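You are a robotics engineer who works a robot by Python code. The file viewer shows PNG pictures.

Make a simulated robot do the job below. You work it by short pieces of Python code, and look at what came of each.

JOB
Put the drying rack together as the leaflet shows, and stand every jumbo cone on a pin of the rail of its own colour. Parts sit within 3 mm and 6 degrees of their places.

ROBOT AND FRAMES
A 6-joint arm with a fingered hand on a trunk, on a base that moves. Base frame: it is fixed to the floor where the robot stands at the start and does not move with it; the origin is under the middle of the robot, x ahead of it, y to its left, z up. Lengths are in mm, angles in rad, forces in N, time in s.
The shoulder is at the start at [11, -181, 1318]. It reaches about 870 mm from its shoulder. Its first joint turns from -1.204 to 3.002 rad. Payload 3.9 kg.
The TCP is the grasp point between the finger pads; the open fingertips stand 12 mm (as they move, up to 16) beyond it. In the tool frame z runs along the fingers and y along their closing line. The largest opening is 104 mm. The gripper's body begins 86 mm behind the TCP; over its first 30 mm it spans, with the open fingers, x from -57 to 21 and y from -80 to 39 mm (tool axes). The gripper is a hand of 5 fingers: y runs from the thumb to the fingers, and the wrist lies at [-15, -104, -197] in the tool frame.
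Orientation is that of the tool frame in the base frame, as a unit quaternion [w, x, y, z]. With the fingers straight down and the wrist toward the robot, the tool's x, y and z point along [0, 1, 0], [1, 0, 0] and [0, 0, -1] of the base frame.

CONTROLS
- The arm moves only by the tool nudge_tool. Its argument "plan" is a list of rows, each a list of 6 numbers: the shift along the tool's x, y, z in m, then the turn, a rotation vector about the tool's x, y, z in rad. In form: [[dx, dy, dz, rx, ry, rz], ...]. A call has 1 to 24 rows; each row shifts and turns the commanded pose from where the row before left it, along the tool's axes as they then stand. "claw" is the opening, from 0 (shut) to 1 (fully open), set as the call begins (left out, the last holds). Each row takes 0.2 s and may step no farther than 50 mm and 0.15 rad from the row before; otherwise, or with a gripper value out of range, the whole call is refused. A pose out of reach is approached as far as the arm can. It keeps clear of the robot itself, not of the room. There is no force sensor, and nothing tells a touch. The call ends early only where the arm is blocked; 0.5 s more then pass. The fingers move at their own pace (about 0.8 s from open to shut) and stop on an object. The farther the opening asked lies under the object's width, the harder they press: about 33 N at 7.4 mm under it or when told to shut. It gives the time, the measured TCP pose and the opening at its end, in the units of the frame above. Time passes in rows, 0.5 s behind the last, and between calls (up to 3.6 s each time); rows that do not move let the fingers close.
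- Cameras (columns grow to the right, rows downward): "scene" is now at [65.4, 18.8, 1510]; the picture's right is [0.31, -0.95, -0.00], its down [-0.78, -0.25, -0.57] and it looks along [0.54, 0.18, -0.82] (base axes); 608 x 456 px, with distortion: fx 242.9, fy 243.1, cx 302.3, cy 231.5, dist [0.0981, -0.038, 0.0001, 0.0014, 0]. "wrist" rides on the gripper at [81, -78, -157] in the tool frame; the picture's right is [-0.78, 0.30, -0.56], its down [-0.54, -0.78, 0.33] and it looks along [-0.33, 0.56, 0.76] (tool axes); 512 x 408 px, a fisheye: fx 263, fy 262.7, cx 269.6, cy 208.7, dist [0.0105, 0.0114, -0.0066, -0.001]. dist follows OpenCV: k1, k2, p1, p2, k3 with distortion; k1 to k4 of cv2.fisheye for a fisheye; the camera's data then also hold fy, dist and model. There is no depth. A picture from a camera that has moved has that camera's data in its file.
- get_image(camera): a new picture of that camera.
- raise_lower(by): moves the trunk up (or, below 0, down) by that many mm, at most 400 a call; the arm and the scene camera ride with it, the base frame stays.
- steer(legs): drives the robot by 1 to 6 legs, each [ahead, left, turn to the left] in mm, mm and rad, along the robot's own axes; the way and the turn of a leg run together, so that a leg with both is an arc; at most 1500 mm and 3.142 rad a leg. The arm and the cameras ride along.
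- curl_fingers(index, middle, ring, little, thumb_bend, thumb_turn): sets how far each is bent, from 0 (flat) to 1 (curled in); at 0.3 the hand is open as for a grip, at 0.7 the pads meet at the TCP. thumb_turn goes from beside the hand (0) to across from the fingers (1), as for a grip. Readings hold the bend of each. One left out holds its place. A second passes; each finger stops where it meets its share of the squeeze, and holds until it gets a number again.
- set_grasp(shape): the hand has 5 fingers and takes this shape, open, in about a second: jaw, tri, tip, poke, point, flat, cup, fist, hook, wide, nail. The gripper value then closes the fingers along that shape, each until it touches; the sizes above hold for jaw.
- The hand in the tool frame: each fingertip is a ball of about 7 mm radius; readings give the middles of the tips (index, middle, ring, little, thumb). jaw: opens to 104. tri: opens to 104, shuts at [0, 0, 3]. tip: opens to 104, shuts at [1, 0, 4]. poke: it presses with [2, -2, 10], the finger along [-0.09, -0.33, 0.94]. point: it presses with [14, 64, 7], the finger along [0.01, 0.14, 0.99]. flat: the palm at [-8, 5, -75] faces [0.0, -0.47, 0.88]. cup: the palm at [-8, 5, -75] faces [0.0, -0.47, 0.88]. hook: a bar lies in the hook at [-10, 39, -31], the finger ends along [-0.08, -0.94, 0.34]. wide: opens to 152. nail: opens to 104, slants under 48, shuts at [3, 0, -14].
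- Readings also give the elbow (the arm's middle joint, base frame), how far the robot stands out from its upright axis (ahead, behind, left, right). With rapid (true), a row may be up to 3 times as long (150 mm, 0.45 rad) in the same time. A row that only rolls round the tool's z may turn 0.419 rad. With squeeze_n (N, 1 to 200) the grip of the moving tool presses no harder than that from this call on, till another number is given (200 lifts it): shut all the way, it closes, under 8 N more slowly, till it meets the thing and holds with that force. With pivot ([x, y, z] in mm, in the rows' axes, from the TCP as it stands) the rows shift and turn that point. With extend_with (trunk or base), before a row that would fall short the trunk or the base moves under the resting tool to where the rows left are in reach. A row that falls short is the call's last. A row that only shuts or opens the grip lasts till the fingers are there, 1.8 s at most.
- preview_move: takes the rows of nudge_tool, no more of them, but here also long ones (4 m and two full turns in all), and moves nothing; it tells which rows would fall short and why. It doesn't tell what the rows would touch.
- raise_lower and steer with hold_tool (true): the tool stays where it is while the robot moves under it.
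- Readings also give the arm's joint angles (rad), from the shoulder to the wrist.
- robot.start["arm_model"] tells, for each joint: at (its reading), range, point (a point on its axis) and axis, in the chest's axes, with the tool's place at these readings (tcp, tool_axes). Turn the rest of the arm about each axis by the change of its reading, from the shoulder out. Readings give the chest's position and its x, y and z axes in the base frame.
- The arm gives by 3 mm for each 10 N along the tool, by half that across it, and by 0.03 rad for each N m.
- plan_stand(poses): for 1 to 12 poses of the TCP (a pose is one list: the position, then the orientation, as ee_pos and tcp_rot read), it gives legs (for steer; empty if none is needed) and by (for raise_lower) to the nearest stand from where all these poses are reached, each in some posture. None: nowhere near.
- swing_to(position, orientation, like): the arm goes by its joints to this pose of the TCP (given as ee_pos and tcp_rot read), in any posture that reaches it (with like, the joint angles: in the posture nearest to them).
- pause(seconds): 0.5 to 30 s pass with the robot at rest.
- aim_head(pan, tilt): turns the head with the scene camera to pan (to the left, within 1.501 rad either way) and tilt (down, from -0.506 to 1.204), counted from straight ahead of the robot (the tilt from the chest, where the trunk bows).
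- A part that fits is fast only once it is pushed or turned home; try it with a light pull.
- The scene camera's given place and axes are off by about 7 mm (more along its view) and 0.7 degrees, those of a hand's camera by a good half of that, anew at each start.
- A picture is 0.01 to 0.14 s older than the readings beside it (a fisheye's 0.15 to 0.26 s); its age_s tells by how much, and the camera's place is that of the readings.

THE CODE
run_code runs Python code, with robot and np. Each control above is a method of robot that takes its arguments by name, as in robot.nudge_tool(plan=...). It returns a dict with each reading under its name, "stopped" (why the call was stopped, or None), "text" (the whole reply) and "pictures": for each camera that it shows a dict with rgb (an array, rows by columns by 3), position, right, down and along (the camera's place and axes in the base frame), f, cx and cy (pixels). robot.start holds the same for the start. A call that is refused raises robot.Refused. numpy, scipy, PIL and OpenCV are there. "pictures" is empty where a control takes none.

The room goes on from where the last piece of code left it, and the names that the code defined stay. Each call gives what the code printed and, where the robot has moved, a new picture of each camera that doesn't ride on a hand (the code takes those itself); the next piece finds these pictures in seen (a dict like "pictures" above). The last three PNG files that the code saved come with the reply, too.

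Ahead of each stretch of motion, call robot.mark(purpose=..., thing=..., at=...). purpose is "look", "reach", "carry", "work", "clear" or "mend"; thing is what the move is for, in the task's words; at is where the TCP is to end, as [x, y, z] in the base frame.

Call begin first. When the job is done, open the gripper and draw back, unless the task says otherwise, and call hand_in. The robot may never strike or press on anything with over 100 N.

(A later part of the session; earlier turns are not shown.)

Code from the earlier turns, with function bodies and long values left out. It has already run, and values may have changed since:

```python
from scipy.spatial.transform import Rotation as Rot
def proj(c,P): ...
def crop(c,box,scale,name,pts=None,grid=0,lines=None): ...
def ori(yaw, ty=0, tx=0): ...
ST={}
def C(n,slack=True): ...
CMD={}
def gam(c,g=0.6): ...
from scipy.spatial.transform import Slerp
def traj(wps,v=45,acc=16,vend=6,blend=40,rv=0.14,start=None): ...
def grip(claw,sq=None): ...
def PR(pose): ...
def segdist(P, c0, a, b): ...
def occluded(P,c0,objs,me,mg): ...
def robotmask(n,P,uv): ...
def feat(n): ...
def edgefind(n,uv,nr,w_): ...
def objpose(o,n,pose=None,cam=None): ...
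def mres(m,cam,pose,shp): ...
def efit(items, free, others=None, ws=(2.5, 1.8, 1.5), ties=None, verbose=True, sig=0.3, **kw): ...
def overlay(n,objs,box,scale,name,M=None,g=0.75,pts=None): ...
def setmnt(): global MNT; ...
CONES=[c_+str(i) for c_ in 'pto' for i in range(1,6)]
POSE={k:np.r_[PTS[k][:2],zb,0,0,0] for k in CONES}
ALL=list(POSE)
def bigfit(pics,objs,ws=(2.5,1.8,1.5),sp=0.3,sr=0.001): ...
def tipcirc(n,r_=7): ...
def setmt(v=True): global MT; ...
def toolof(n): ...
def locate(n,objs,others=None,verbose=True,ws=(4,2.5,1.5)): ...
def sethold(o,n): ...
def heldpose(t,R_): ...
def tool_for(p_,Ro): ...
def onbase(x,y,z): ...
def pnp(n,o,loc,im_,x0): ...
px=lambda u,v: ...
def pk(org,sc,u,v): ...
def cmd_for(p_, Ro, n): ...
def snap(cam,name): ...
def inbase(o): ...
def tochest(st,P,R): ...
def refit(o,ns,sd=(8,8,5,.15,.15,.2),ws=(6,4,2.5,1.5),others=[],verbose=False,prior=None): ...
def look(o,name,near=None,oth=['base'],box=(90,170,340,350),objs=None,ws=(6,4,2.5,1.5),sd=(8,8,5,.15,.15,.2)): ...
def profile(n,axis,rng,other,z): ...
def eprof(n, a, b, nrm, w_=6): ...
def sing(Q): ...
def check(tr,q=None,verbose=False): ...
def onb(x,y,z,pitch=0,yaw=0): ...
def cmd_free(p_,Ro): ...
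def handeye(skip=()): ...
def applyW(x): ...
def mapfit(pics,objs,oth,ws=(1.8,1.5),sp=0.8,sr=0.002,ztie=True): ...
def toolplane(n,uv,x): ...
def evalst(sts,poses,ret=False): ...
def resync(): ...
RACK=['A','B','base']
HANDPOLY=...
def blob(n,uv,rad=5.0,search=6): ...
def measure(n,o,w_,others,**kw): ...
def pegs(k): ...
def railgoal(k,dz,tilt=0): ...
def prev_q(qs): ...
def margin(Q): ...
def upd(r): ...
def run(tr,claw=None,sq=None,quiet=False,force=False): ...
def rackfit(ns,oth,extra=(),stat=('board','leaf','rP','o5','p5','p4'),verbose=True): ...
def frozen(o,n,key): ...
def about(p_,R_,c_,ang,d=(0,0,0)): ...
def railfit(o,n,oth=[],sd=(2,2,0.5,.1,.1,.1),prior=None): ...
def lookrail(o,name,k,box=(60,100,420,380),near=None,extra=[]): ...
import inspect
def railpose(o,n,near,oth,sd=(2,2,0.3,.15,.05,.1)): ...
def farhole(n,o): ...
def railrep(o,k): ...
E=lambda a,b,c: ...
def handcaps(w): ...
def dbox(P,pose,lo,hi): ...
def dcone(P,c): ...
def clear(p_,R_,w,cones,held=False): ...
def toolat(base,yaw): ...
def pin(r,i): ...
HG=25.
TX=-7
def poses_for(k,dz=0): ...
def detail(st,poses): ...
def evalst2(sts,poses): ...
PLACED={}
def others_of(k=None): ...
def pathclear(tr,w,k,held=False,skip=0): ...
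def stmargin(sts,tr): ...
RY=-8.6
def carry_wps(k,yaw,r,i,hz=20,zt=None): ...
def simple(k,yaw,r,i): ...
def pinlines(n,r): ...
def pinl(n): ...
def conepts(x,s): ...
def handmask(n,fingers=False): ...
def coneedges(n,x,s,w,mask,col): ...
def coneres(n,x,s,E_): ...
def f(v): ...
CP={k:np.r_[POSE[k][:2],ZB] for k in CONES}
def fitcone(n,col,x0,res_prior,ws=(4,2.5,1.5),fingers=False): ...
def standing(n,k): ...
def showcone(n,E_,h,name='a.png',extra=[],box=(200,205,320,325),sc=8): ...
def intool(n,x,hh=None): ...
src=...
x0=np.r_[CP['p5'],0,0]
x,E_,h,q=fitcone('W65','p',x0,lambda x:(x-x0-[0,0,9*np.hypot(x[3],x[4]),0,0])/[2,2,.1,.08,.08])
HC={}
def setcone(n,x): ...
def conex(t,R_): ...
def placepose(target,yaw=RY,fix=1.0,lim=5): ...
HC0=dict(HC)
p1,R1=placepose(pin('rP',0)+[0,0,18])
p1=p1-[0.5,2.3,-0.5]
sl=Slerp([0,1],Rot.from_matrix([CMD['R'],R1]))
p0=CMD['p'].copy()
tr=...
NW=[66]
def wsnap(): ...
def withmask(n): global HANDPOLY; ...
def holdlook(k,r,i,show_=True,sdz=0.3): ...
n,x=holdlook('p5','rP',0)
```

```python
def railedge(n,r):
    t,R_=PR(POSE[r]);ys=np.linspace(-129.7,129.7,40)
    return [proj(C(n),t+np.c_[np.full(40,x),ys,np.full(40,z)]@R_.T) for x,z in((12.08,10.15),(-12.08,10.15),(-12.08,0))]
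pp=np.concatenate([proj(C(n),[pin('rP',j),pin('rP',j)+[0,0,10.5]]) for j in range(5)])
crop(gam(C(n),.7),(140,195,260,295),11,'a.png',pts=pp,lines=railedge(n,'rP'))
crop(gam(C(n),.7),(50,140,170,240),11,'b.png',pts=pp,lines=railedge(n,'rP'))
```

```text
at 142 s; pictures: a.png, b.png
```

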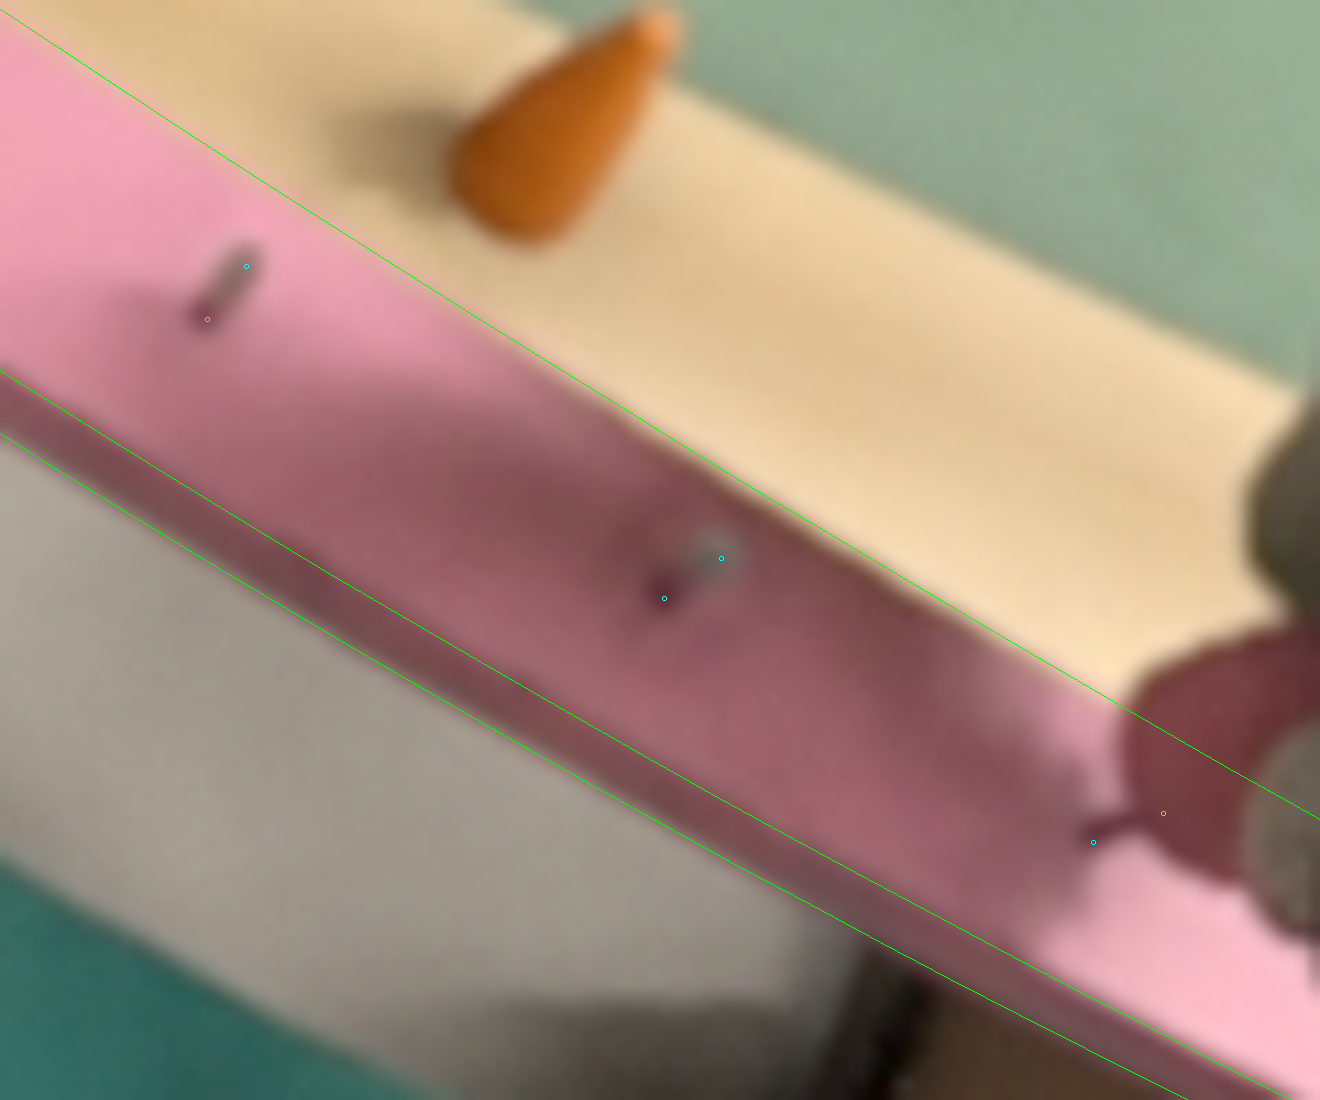

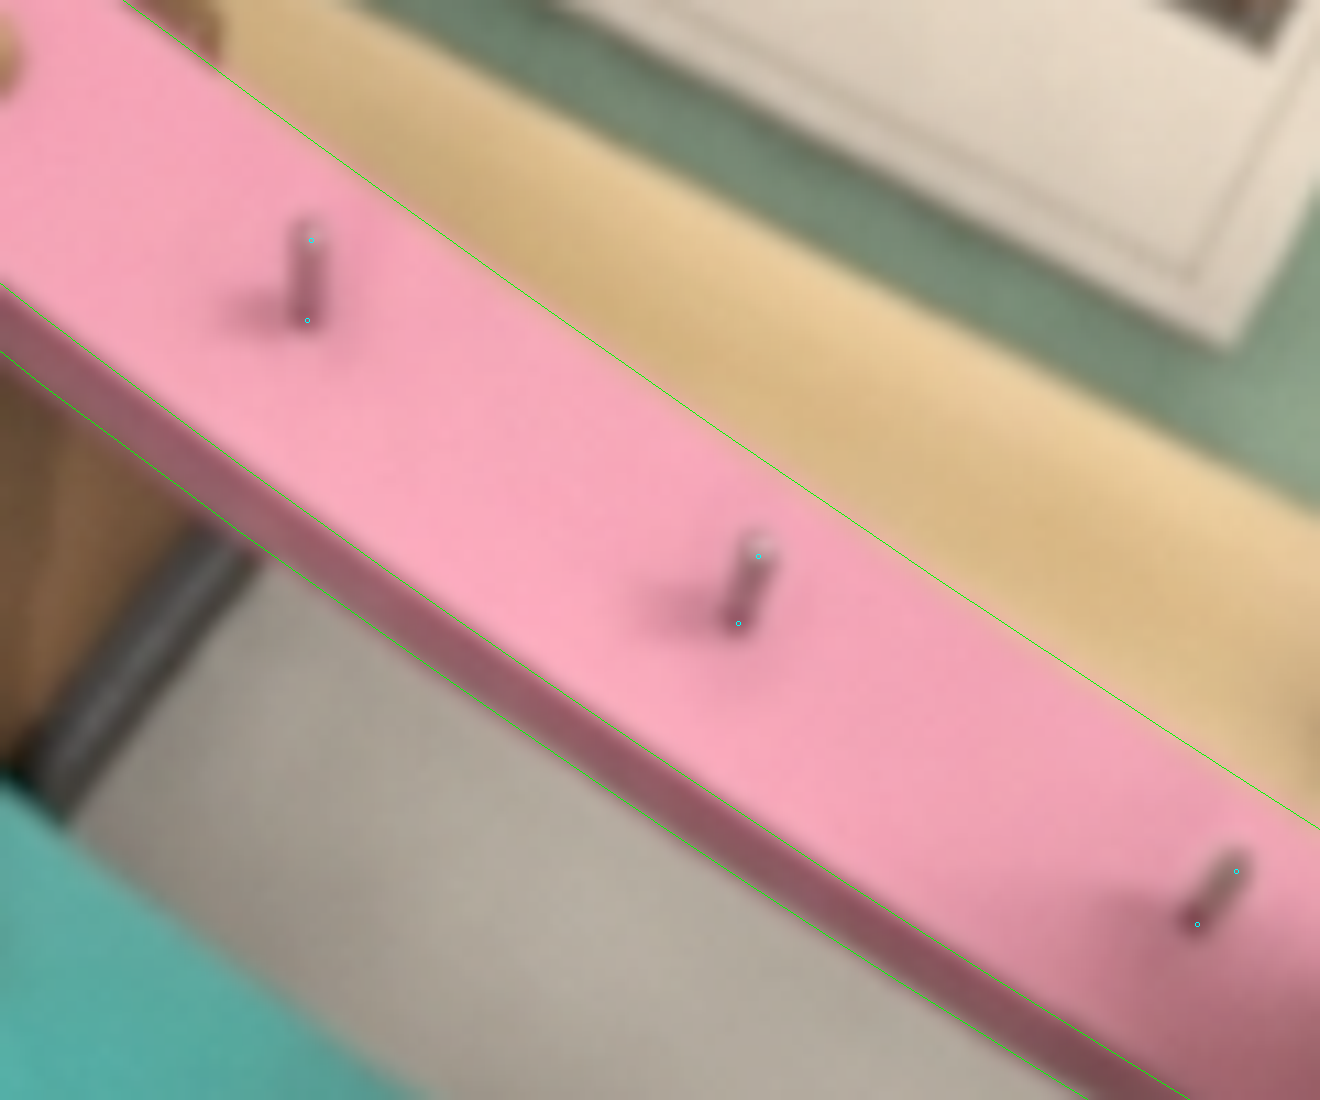

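```python
def aim(n,x,r,i,hz):
    return C(n)['cmd'][0]+(pin(r,i)+[0,0,hz]-x[:3])
pc=aim(n,x,'rP',0,14);R0=CMD['R'].copy()
run([((pc+CMD['p'])/2+(pc-CMD['p'])*[.4,.4,0],R0),(pc,R0),(pc,R0),(pc,R0)])
n,x=holdlook('p5','rP',0)
```

```text
t 143.1 rows 4 cmd [ 630.7 -117.7  968.2] d [ 1.  -0.9 -0.1] dr [-0.  3.  1.] w 4.0 m 0.66
W67 foot-pin [-1.7 -1.1 14.2] tilt [-1.7 -0.7] (61, 0.17) foot in tool [-1.  -0.7 28.1] tool-cmd [ 0.8  2.  -0.5] rail [646.456 -37.747  -0.144] w 4.0
at 143 s; pictures: scene, a.png
```

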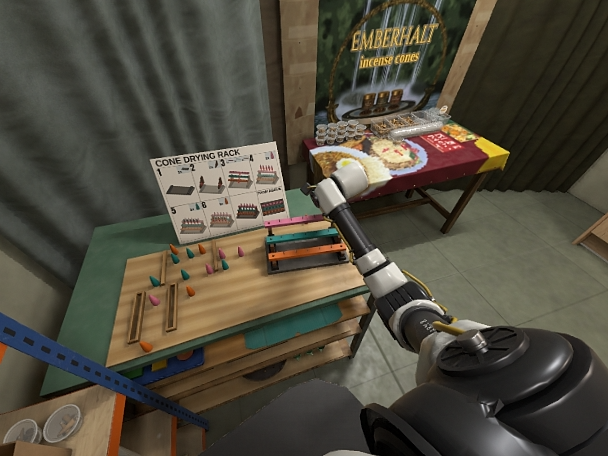

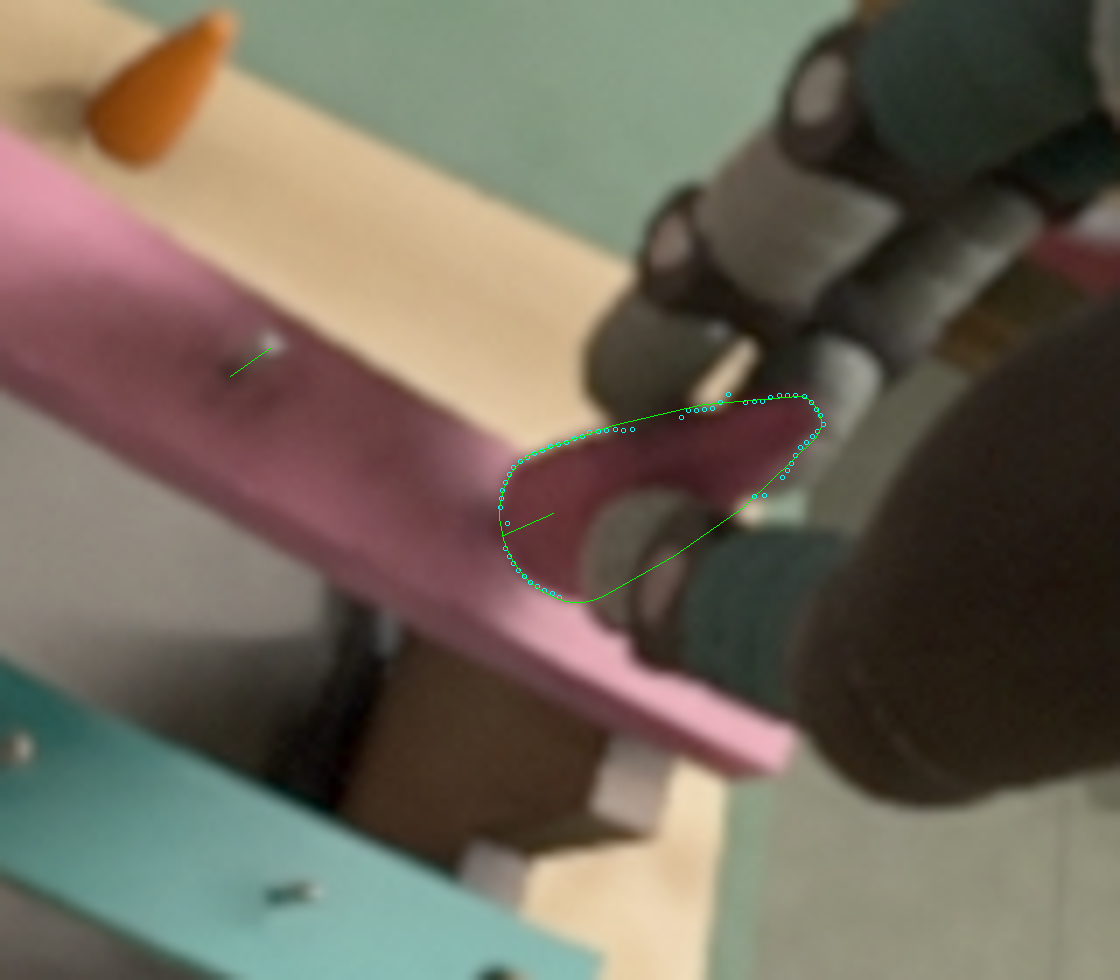

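```python
pc=CMD['p']+E(1.0,0.7,-1.2);R0=CMD['R'].copy()
run([(pc,R0)]*3)
n,x=holdlook('p5','rP',0)
```

```text
t 143.8 rows 3 cmd [ 631.8 -117.2  967. ] d [0.4 0.7 0. ] dr [1. 2. 1.] w 4.0 m 0.66
W68 foot-pin [-1.2  0.5 12.8] tilt [-1.5 -0.5] (58, 0.23) foot in tool [-1.  -0.8 28.1] tool-cmd [ 0.5  2.9 -0.7] rail [646.46  -37.754  -0.145] w 4.0
at 144 s; pictures: scene, a.png
```

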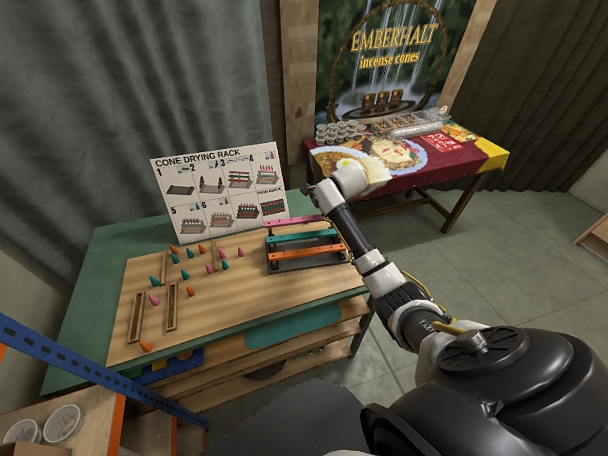

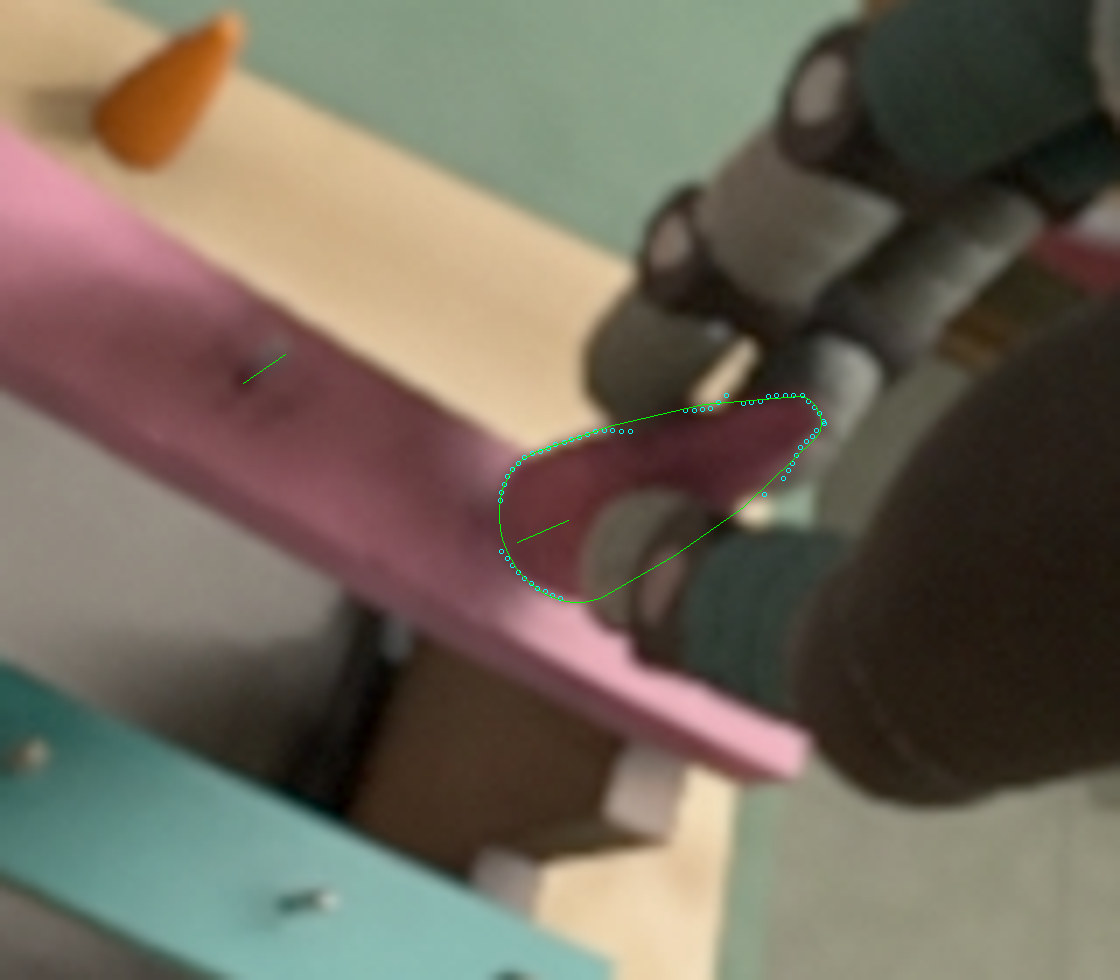

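```python
p0=CMD['p'].copy();R0=CMD['R'].copy()
run([(p0+E(0.8,-0.2,-0.8),R0),(p0+E(0.8,-0.2,-2.5),R0),(p0+E(0.8,-0.2,-5),R0),(p0+E(0.8,-0.2,-5),R0)])
n,x=holdlook('p5','rP',0,sdz=1.5)
```

```text
t 144.7 rows 4 cmd [ 632.5 -117.5  962. ] d [3.  0.4 1.2] dr [1. 2. 1.] w 4.0 m 0.67
W69 foot-pin [ 0.2  0.9 10.4] tilt [-1.3 -0.3] (52, 0.17) foot in tool [-1.  -0.8 28.4] tool-cmd [1.1 3.5 2.2] rail [646.438 -37.735  -0.145] w 4.0
at 145 s; pictures: scene, a.png
```

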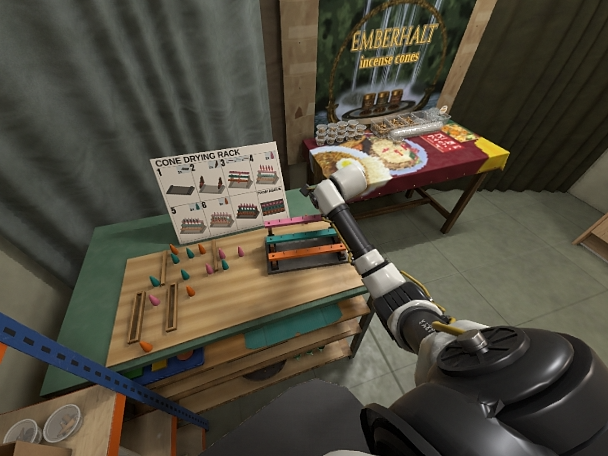

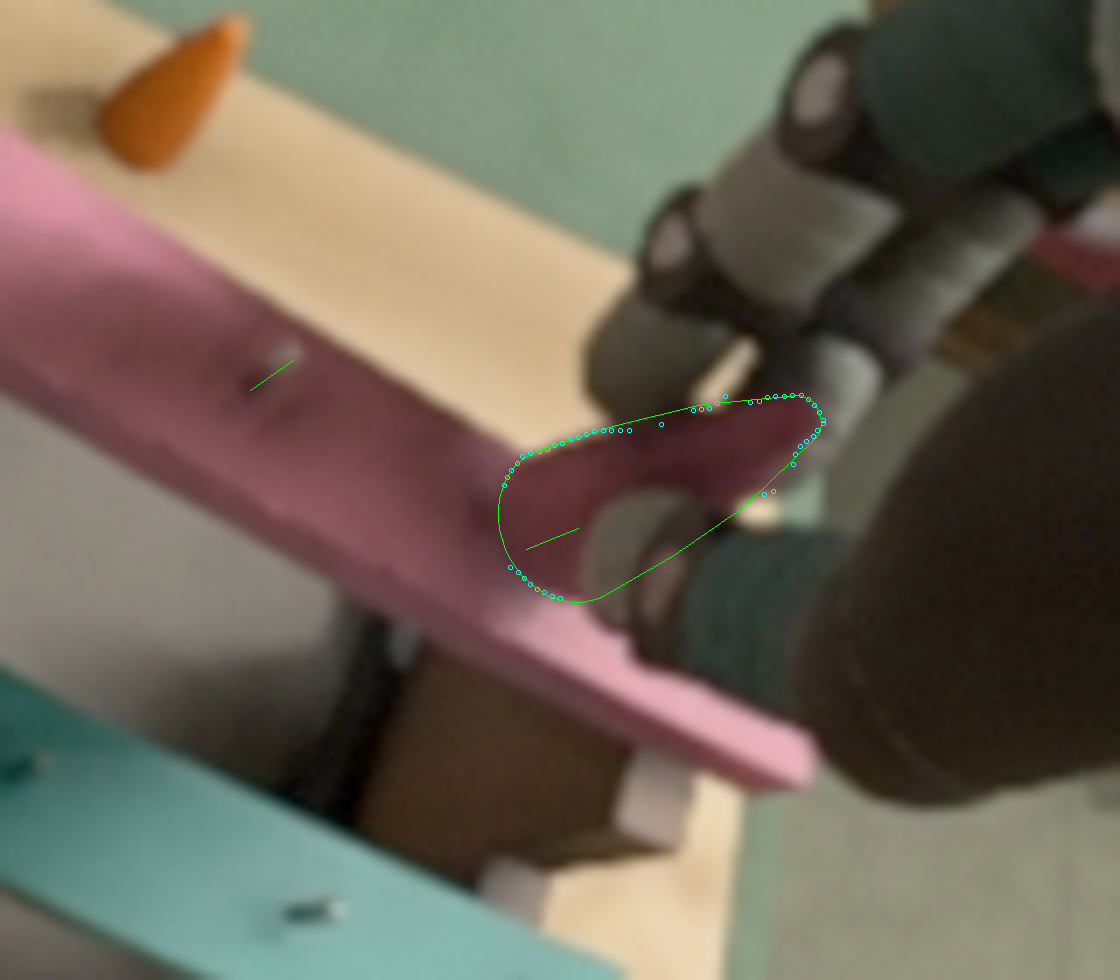

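```python
p0=CMD['p'].copy();R0=CMD['R'].copy()
run([(p0+E(0,-0.3,-2),R0),(p0+E(0,-0.4,-4),R0)]+[(p0+E(0,-0.4,-4),R0)]*2)
n,x=holdlook('p5','rP',0,sdz=1.0)
```

```text
t 145.6 rows 4 cmd [ 632.5 -117.9  958. ] d [1.1 1.9 0.1] dr [1. 2. 1.] w 4.0 m 0.68
W70 foot-pin [0.5 0.4 4.4] tilt [-1.3 -0.7] (54, 0.2) foot in tool [-1.  -0.8 28.4] tool-cmd [1.3 3.2 0.1] rail [646.449 -37.833  -0.145] w 4.0
at 146 s; pictures: scene, a.png
```

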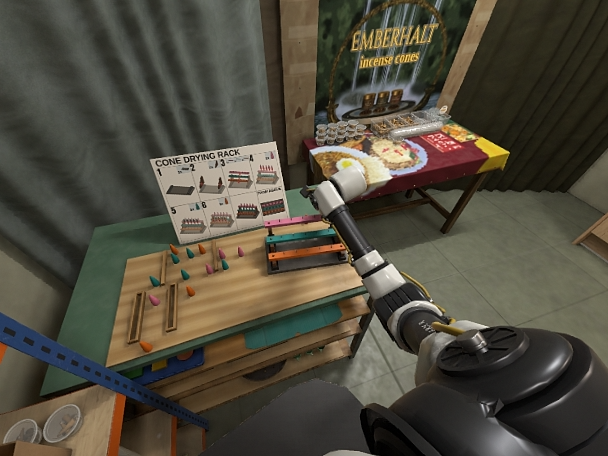

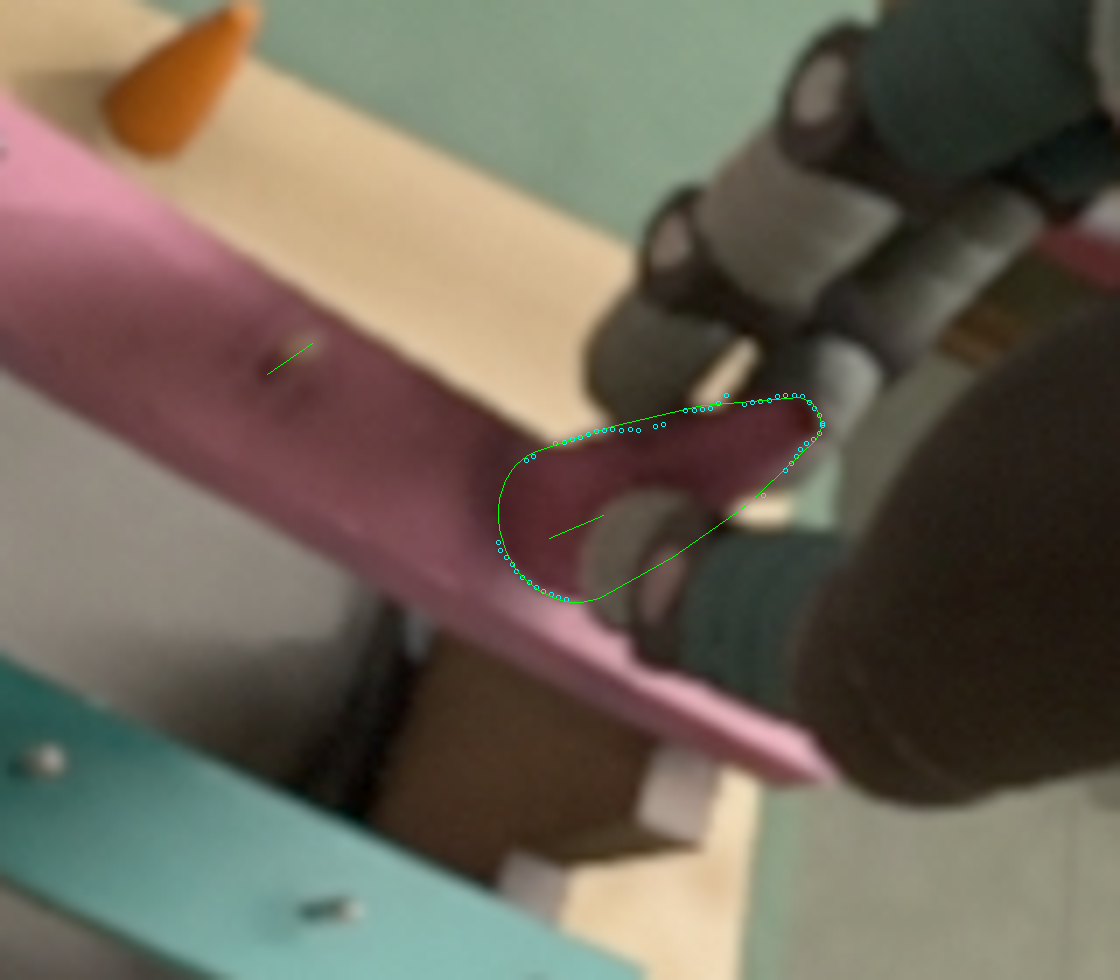

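```python
p0=CMD['p'].copy();R0=CMD['R'].copy()
run([(p0+E(-0.1,-0.1,-2.5),R0),(p0+E(-0.2,-0.2,-5),R0),(p0+E(-0.2,-0.2,-5),R0)])
n,x=holdlook('p5','rP',0,sdz=1.0)
PLACED['p5']=('rP',0)
def reach_tr(k,yaw,via=None,lift=34,wait=2):
    p0=CMD['p'].copy();R0=CMD['R'].copy();ph,Rh=toolat(CP[k]+[0,0,30],yaw);ph=ph-OFF0
    sl=Slerp([0,1],Rot.from_matrix([R0,Rh]));S_=lambda f:sl(f).as_matrix()
    w=[(p0+[0,0,lift+10],R0)]+[(np.array(v[:3],float),S_(v[3])) for v in via or []]+[(ph+[0,0,14],Rh),(ph,Rh)]
    return [(p0+[0,0,0.5],R0)]*wait+traj(w,v=46,acc=14,vend=4,blend=40)
OFF0=np.array([1.2,2.6,-0.3])
tr=reach_tr('p4',33,via=[(645,-60,1000,.1),(654,150,965,.8)])
print(check(tr))
for (p_,R_),c_ in zip(tr,pathclear(tr,21,None)):print(p_.round(),c_)
```

```text
t 146.4 rows 3 cmd [ 632.2 -118.   953. ] d [ 2.  -0.1  3.2] dr [1. 2. 1.] w 3.8 m 0.69
W71 foot-pin [-0.2  0.3  1.9] tilt [ 0.1 -0.2] (58, 0.2) foot in tool [-0.5 -0.9 28.1] tool-cmd [0.8 2.9 2.4] rail [646.443 -37.803  -0.145] w 3.8
{'margin': 0.21, 'err': 0.0, 'step': 0.21, 'elbowz': 1052, 'sing': 84, 'q': array([ 0.68, -0.04,  1.05,  0.31, -1.13, -0.53])}
[ 632. -118.  953.] (2.7, 'p5')
[ 632. -118.  953.] (2.7, 'p5')
[ 632. -118.  966.] (3.9, 'p5')
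[ 633. -115.  989.] (8.6, 'p5')
[639. -86. 999.] (20.1, 'p5')
[645. -45. 997.] (46.3, 'p5')
[647.  -3. 990.] (52.7, 'rP')
[649.  39. 984.] (46.6, 'rP')
[651.  80. 977.] (40.9, 'rP')
[653. 121. 969.] (37.7, 'rP')
[654. 153. 949.] (40.9, 'rP')
[655. 172. 914.] (47.9, 'rP')
[655. 183. 887.] (26.7, 'p4')
[655. 186. 871.] (13.4, 'p4')
[655. 186. 867.] (10.7, 'p4')
at 146 s; pictures: scene, a.png
```

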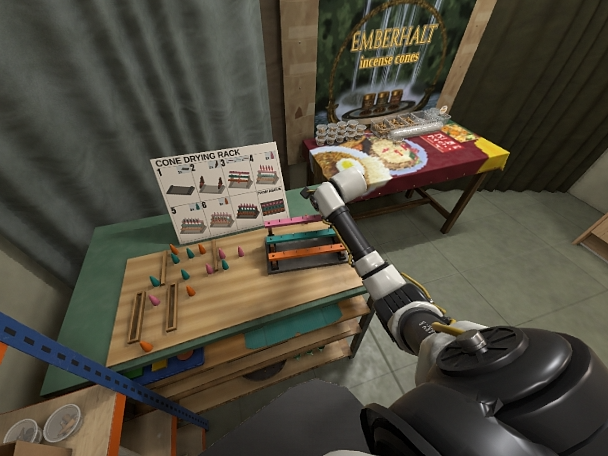

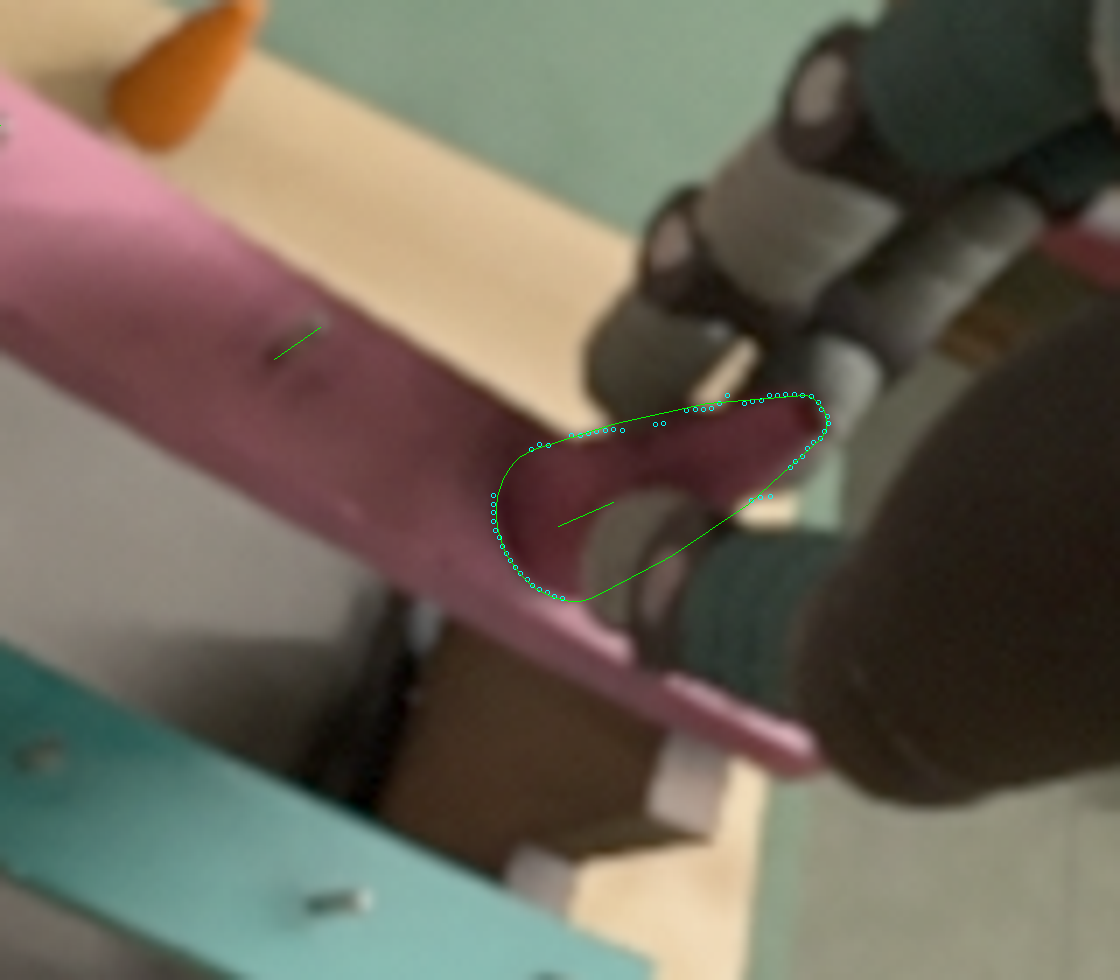

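```python
robot.mark(purpose='clear',thing='pink cone',at=(CMD['p']+[0,0,38]).round().tolist())
p0=CMD['p'].copy();R0=CMD['R'].copy()
run([(p0+[0,0,1],R0),(p0+[0,0,2],R0)]+traj([(p0+[0,0,38],R0)],v=16,acc=8,vend=10,start=(p0+[0,0,2],R0)),claw=0.19)
def checkcone(k,n=None,show_=True):
    r,i=PLACED[k]
    if n is None:
        n=wsnap()
        for j in PLACED:POSE[j][:]=np.r_[pin(*PLACED[j]),0,0,0]
        locate(n,['board','leaf','rO','rT','rP']+RACK+[j for j in CONES if j not in PLACED and np.linalg.norm(CP[j]-toolof(n)[0])<330],others=ALL,verbose=False,ws=(5,2.5,1.5))
    x0=np.r_[pin(r,i),0,0];x,E_,h,q=fitcone(n,k[0],x0,lambda x:(x-x0)/[1,1,3,.02,.02],ws=(3,2,1.5),fingers=True)
    print(n,k,'on',r,i,((x[:3]-x0[:3])@PR(POSE['base'])[1]).round(1),np.degrees(x[3:]).round(1),q)
    if show_:
        u=proj(C(n),x0[:3]+[0,0,20])[0];showcone(n,E_,h,box=(u[0]-70,u[1]-55,u[0]+70,u[1]+55),sc=7)
    return n
checkcone('p5');print(ST['grip_width'])
```

```text
t 148.1 rows 6 cmd [ 632.2 -118.   991. ] d [0.7 0.4 0.2] dr [1. 2. 1.] w 20.7 m 0.6
W72 p5 on rP 0 [0.3 0.  0.3] [-0.  -0.3] (76, 0.16)
20.7
at 148 s; pictures: scene, a.png
```

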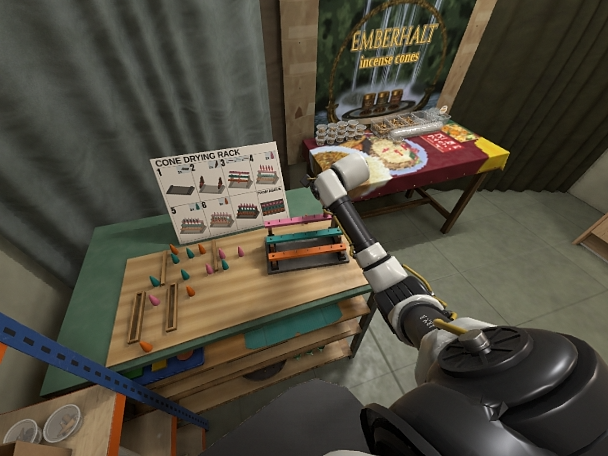

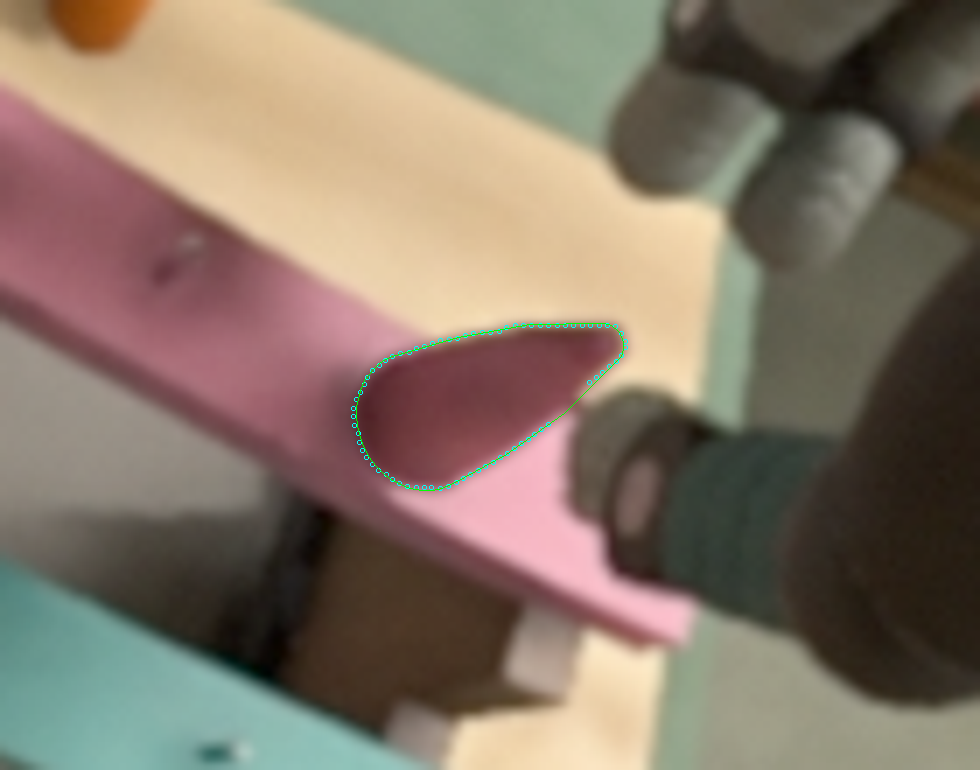

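```python
def reach(k,yaw,via,lift=0,wait=0,claw=0.22,dry=False):
    p0=CMD['p'].copy();R0=CMD['R'].copy();ph,Rh=toolat(CP[k]+[0,0,30],yaw);ph=ph-OFF0
    sl=Slerp([0,1],Rot.from_matrix([R0,Rh]));S_=lambda f:sl(f).as_matrix()
    w=([(p0+[0,0,lift],R0)] if lift else [])+[(np.array(v[:3],float),S_(v[3])) for v in via]+[(ph+[0,0,18],Rh),(ph,Rh)]
    tr=[(p0+[0,0,1+j],R0) for j in range(wait)];tr+=traj(w,v=46,acc=14,vend=4,blend=40,start=tr[-1] if tr else None)
    cl=pathclear(tr,claw*104,None);print(check(tr),'clear',[c_[0] for c_ in cl],min(cl[wait+2:]))
    if dry:return tr
    robot.mark(purpose='reach',thing=NAME[k[0]]+' cone',at=(ph-[0,0,30]).round().tolist())
    run(tr+[tr[-1]]*2,claw=claw)
NAME=dict(p='pink',t='teal',o='orange')
def locobjs(n,k=None):
    for j in PLACED:POSE[j][:]=np.r_[pin(*PLACED[j]),0,0,0]
    t=toolof(n)[0]
    return ['board','leaf','rO','rT','rP']+RACK+[j for j in CONES if j!=k and j not in PLACED and np.linalg.norm(CP[j]-t)<330]
def picklook(k,show_=True,ws=(5,2.5,1.5)):
    n=wsnap();M=locate(n,locobjs(n,k),others=ALL,verbose=False,ws=ws)
    x,E_,h,q=standing(n,k);r_=np.concatenate([m['r'] for m in M])
    print(n,k,'moved',(x[:2]-CP[k][:2]).round(1),q,'in tool',intool(n,x).round(1),'tool-cmd',(toolof(n)[0]-CMD['p']).round(1),'loc',len(r_),np.median(np.abs(r_)).round(2))
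    CP[k][:2]=x[:2];POSE[k][:2]=x[:2]
    if show_:overlay(n,locobjs(n),(0,0,420,408),3,'a.png',M)
    return n
reach('p4',33,via=[(645,-40,992,.15),(654,150,965,.85)])
n=picklook('p4')
```

```text
{'margin': 0.21, 'err': 0.0, 'step': 0.18, 'elbowz': 1051, 'sing': 84, 'q': array([ 0.68, -0.04,  1.05,  0.31, -1.13, -0.53])} clear [16.7, 21.6, 46.0, 48.9, 43.9, 39.3, 36.6, 40.6, 48.8, 27.4, 14.0, 11.4] (11.4, 'p4')
t 151.0 rows 14 cmd [655.  185.9 867.1] d [0.3 1.9 1.3] dr [-0.  3.  1.] w 22.8 m 0.21
W73 p4 moved [-0.2  0. ] (78, 0.12) in tool [ 0.2 -1.4 35.6] tool-cmd [0.1 1.7 1.9] loc 932 0.2
at 151 s; pictures: scene, a.png
```

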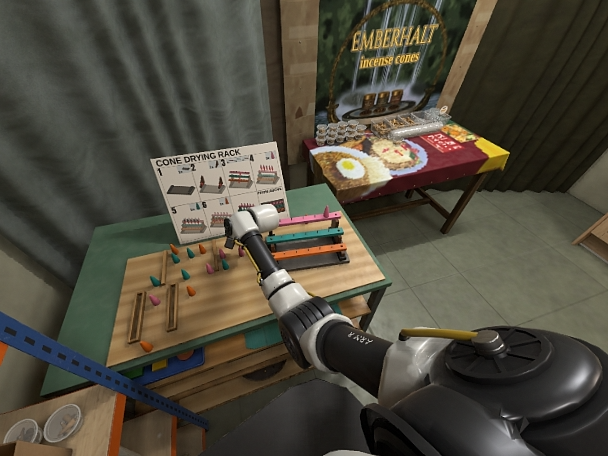

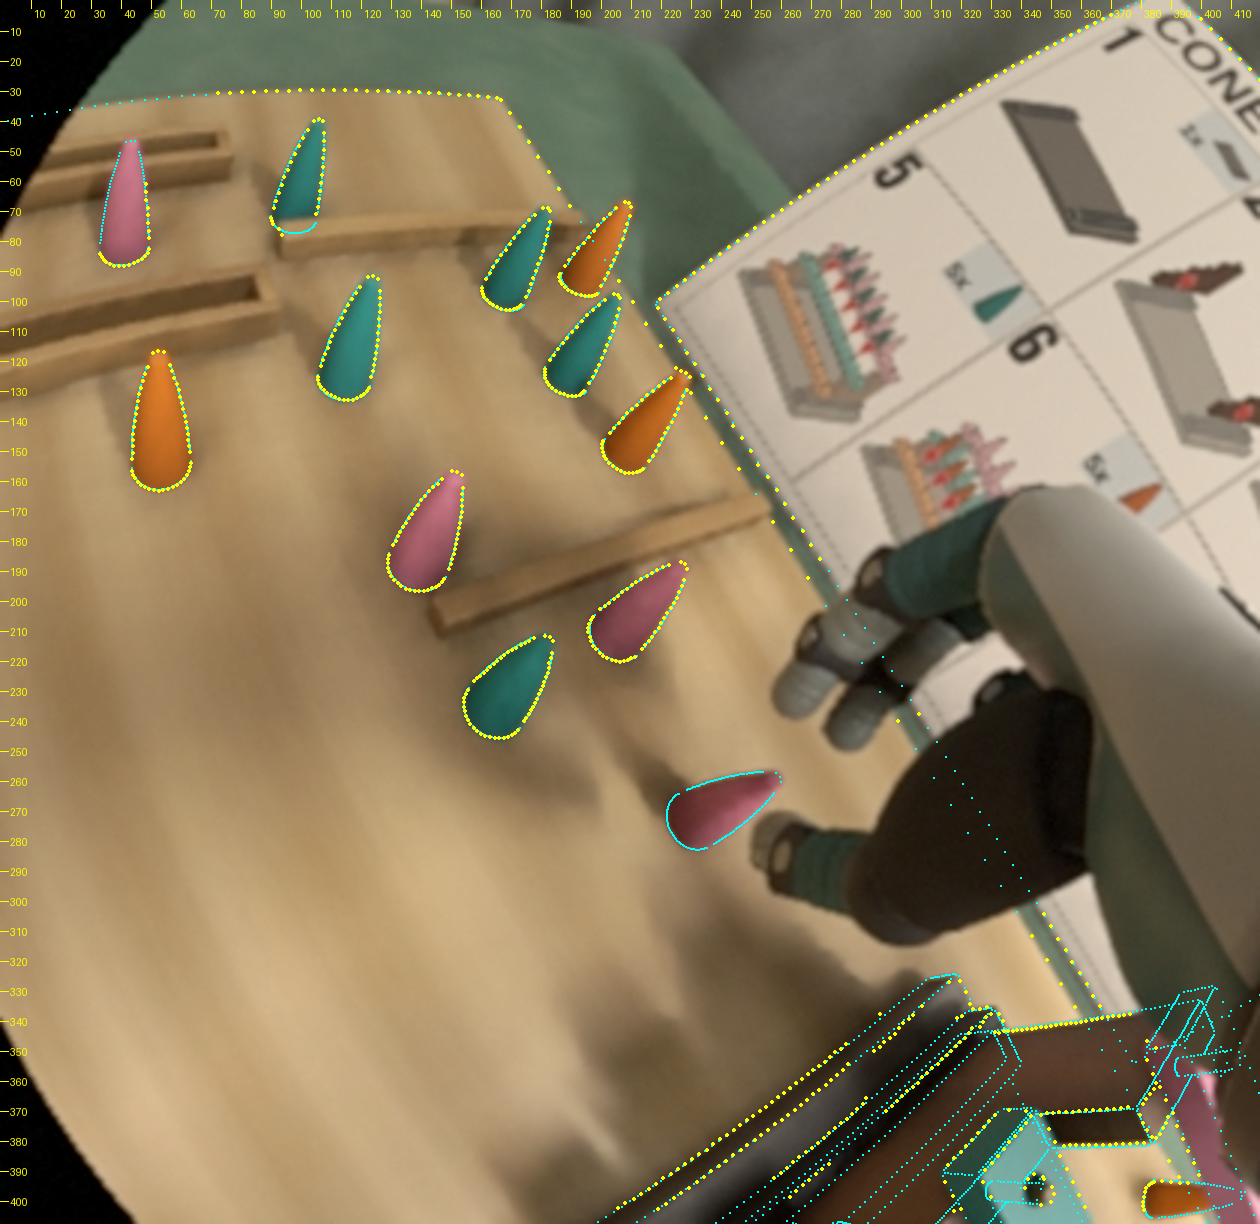

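```python
def grab(k,n,yaw,sq=6):
    off=toolof(n)[0]-C(n)['cmd'][0];off[2]=0.5*(off[2]+(OFF0[2]+off[2])/2)
    pg,Rg=toolat(CP[k],yaw);pg=pg-off
    tr=traj([(pg+[0,0,20],Rg),(pg,Rg)],v=14,acc=8,vend=3,blend=5);cl=min(pathclear(tr,22,k));print('clear',cl)
    if cl[0]<3:raise Exception('tight')
    run(tr);grip(0,sq=sq)
    n=wsnap();locate(n,locobjs(n,k),others=ALL,verbose=False,ws=(4,2.5,1.5))
    x0=np.r_[CP[k],0,0]
    x,E_,h,q=fitcone(n,k[0],x0,lambda x:(x-x0-[0,0,9*np.hypot(x[3],x[4]),0,0])/[2,2,.1,.08,.08])
    setcone(n,x);HC0.update(HC)
    print(n,'shift',(x[:3]-x0[:3]).round(1),'tilt',np.degrees(x[3:]).round(1),q,'grip pt',intool(n,x).round(1),'foot',HC['b'].round(1),'tool-cmd',(toolof(n)[0]-CMD['p']).round(1))
    showcone(n,E_,h,name='b.png',extra=tipcirc(n),sc=6)
    return n
def carry(k,r,i,via,hz=17,dry=False,lift=50,off=None,yaw=RY):
    p1,R1=placepose(pin(r,i)+[0,0,hz],yaw);p1=p1-(OFFP if off is None else off);p0=CMD['p'].copy();R0=CMD['R'].copy()
    sl=Slerp([0,1],Rot.from_matrix([R0,R1]));S_=lambda f:sl(f).as_matrix()
    w=([(p0+[0,0,lift],R0)] if lift else [])+[(np.array(v[:3],float),S_(v[3])) for v in via]+[(p1+[0,0,16],R1),(p1,R1)]
    tr=traj(w,v=42,acc=11,vend=3,blend=40)
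    cl=pathclear(tr,7,k,True);print(check(tr),'clear',[c_[0] for c_ in cl],min(cl))
    if dry:return tr
    robot.mark(purpose='carry',thing=NAME[k[0]]+' cone',at=(p1-[0,0,hz]).round().tolist())
    run(tr+[tr[-1]]*2)
OFFP=np.array([1.0,2.7,-0.3])
n=grab('p4',n,33)
tr=carry('p4','rP',1,[(655,150,985,.3)],lift=110,dry=True);print(np.array([t[0] for t in tr]).round())
```

```text
clear (18.5, 'rT')
t 152.2 rows 4 cmd [655.9 186.8 835.4] d [ 1.3 -0.1  0.9] dr [-0.  3.  1.] w 22.8 m 0.22
t 153.3 w 4.7 tips [[9.5, 9.4, 4.4], [-8.6, 8.3, 4.4], [-25.3, -7.4, -55.8], [-35.9, -7.8, -62.0], [-0.1, -12.9, 3.0]] d [1.2 0.  1. ]
W74 shift [-0.4 -0.7  0.1] tilt [ 0.9 -0.1] (74, 0.12) grip pt [0.2 0.5 2.8] foot [ 0.5 -2.3 27.6] tool-cmd [0.5 0.9 0.9]
{'margin': 0.22, 'err': 0.0, 'step': 0.16, 'elbowz': 1049, 'sing': 76, 'q': array([ 0.48,  0.44,  1.54,  0.31, -1.36,  0.2 ])} clear [22.8, 33.1, 49.1, 61.6, 68.3, 47.9, 27.4, 26.7, 26.9, 27.1, 27.4, 24.5, 14.5, 11.6] (11.6, 'rP')
[[656. 187. 846.]
 [656. 187. 867.]
 [656. 187. 899.]
 [656. 184. 937.]
 [655. 167. 966.]
 [654. 139. 983.]
 [651. 100. 985.]
 [649.  60. 986.]
 [646.  19. 986.]
 [643. -21. 986.]
 [641. -56. 986.]
 [639. -78. 985.]
 [639. -80. 973.]
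 [639. -80. 970.]]
at 153 s; pictures: scene, b.png
```

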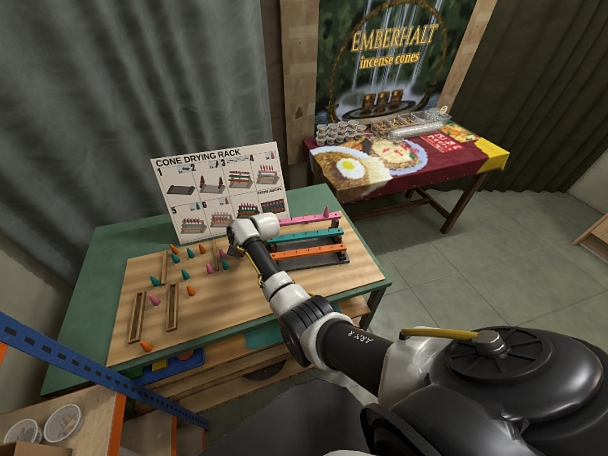

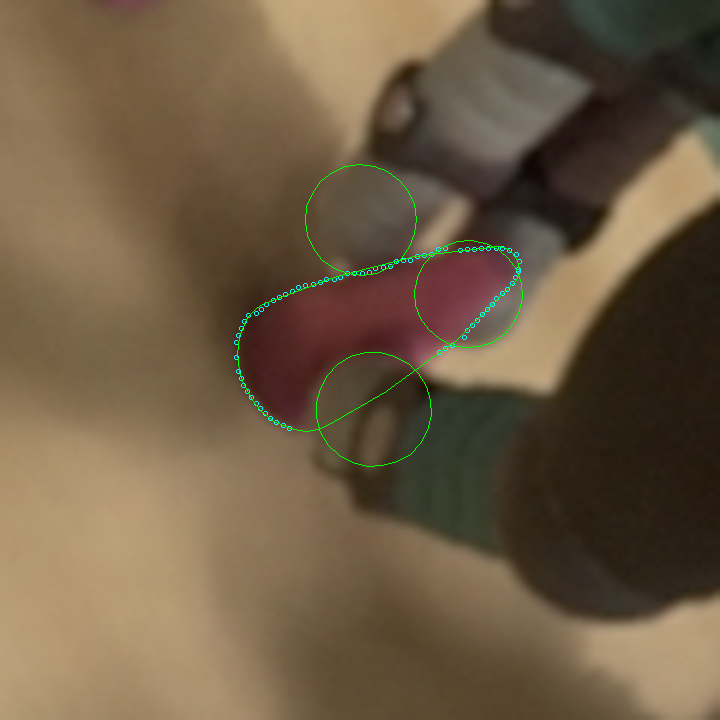

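```python
carry('p4','rP',1,[(655,150,985,.3)],lift=110)
n,x=holdlook('p4','rP',1)
```

```text
{'margin': 0.22, 'err': 0.0, 'step': 0.16, 'elbowz': 1049, 'sing': 76, 'q': array([ 0.48,  0.44,  1.54,  0.31, -1.36,  0.2 ])} clear [22.8, 33.1, 49.1, 61.6, 68.3, 47.9, 27.4, 26.7, 26.9, 27.1, 27.4, 24.5, 14.5, 11.6] (11.6, 'rP')
t 156.7 rows 16 cmd [638.9 -80.1 970.5] d [0.7 1.6 0.3] dr [2. 5. 3.] w 4.3 m 0.22
W75 foot-pin [-0.4  0.4 16.8] tilt [0.1 1.7] (77, 0.18) foot in tool [ 0.9 -1.6 27.6] tool-cmd [ 0.   2.8 -0.6] rail [646.464 -37.85   -0.144] w 4.3
at 157 s; pictures: scene, a.png
```

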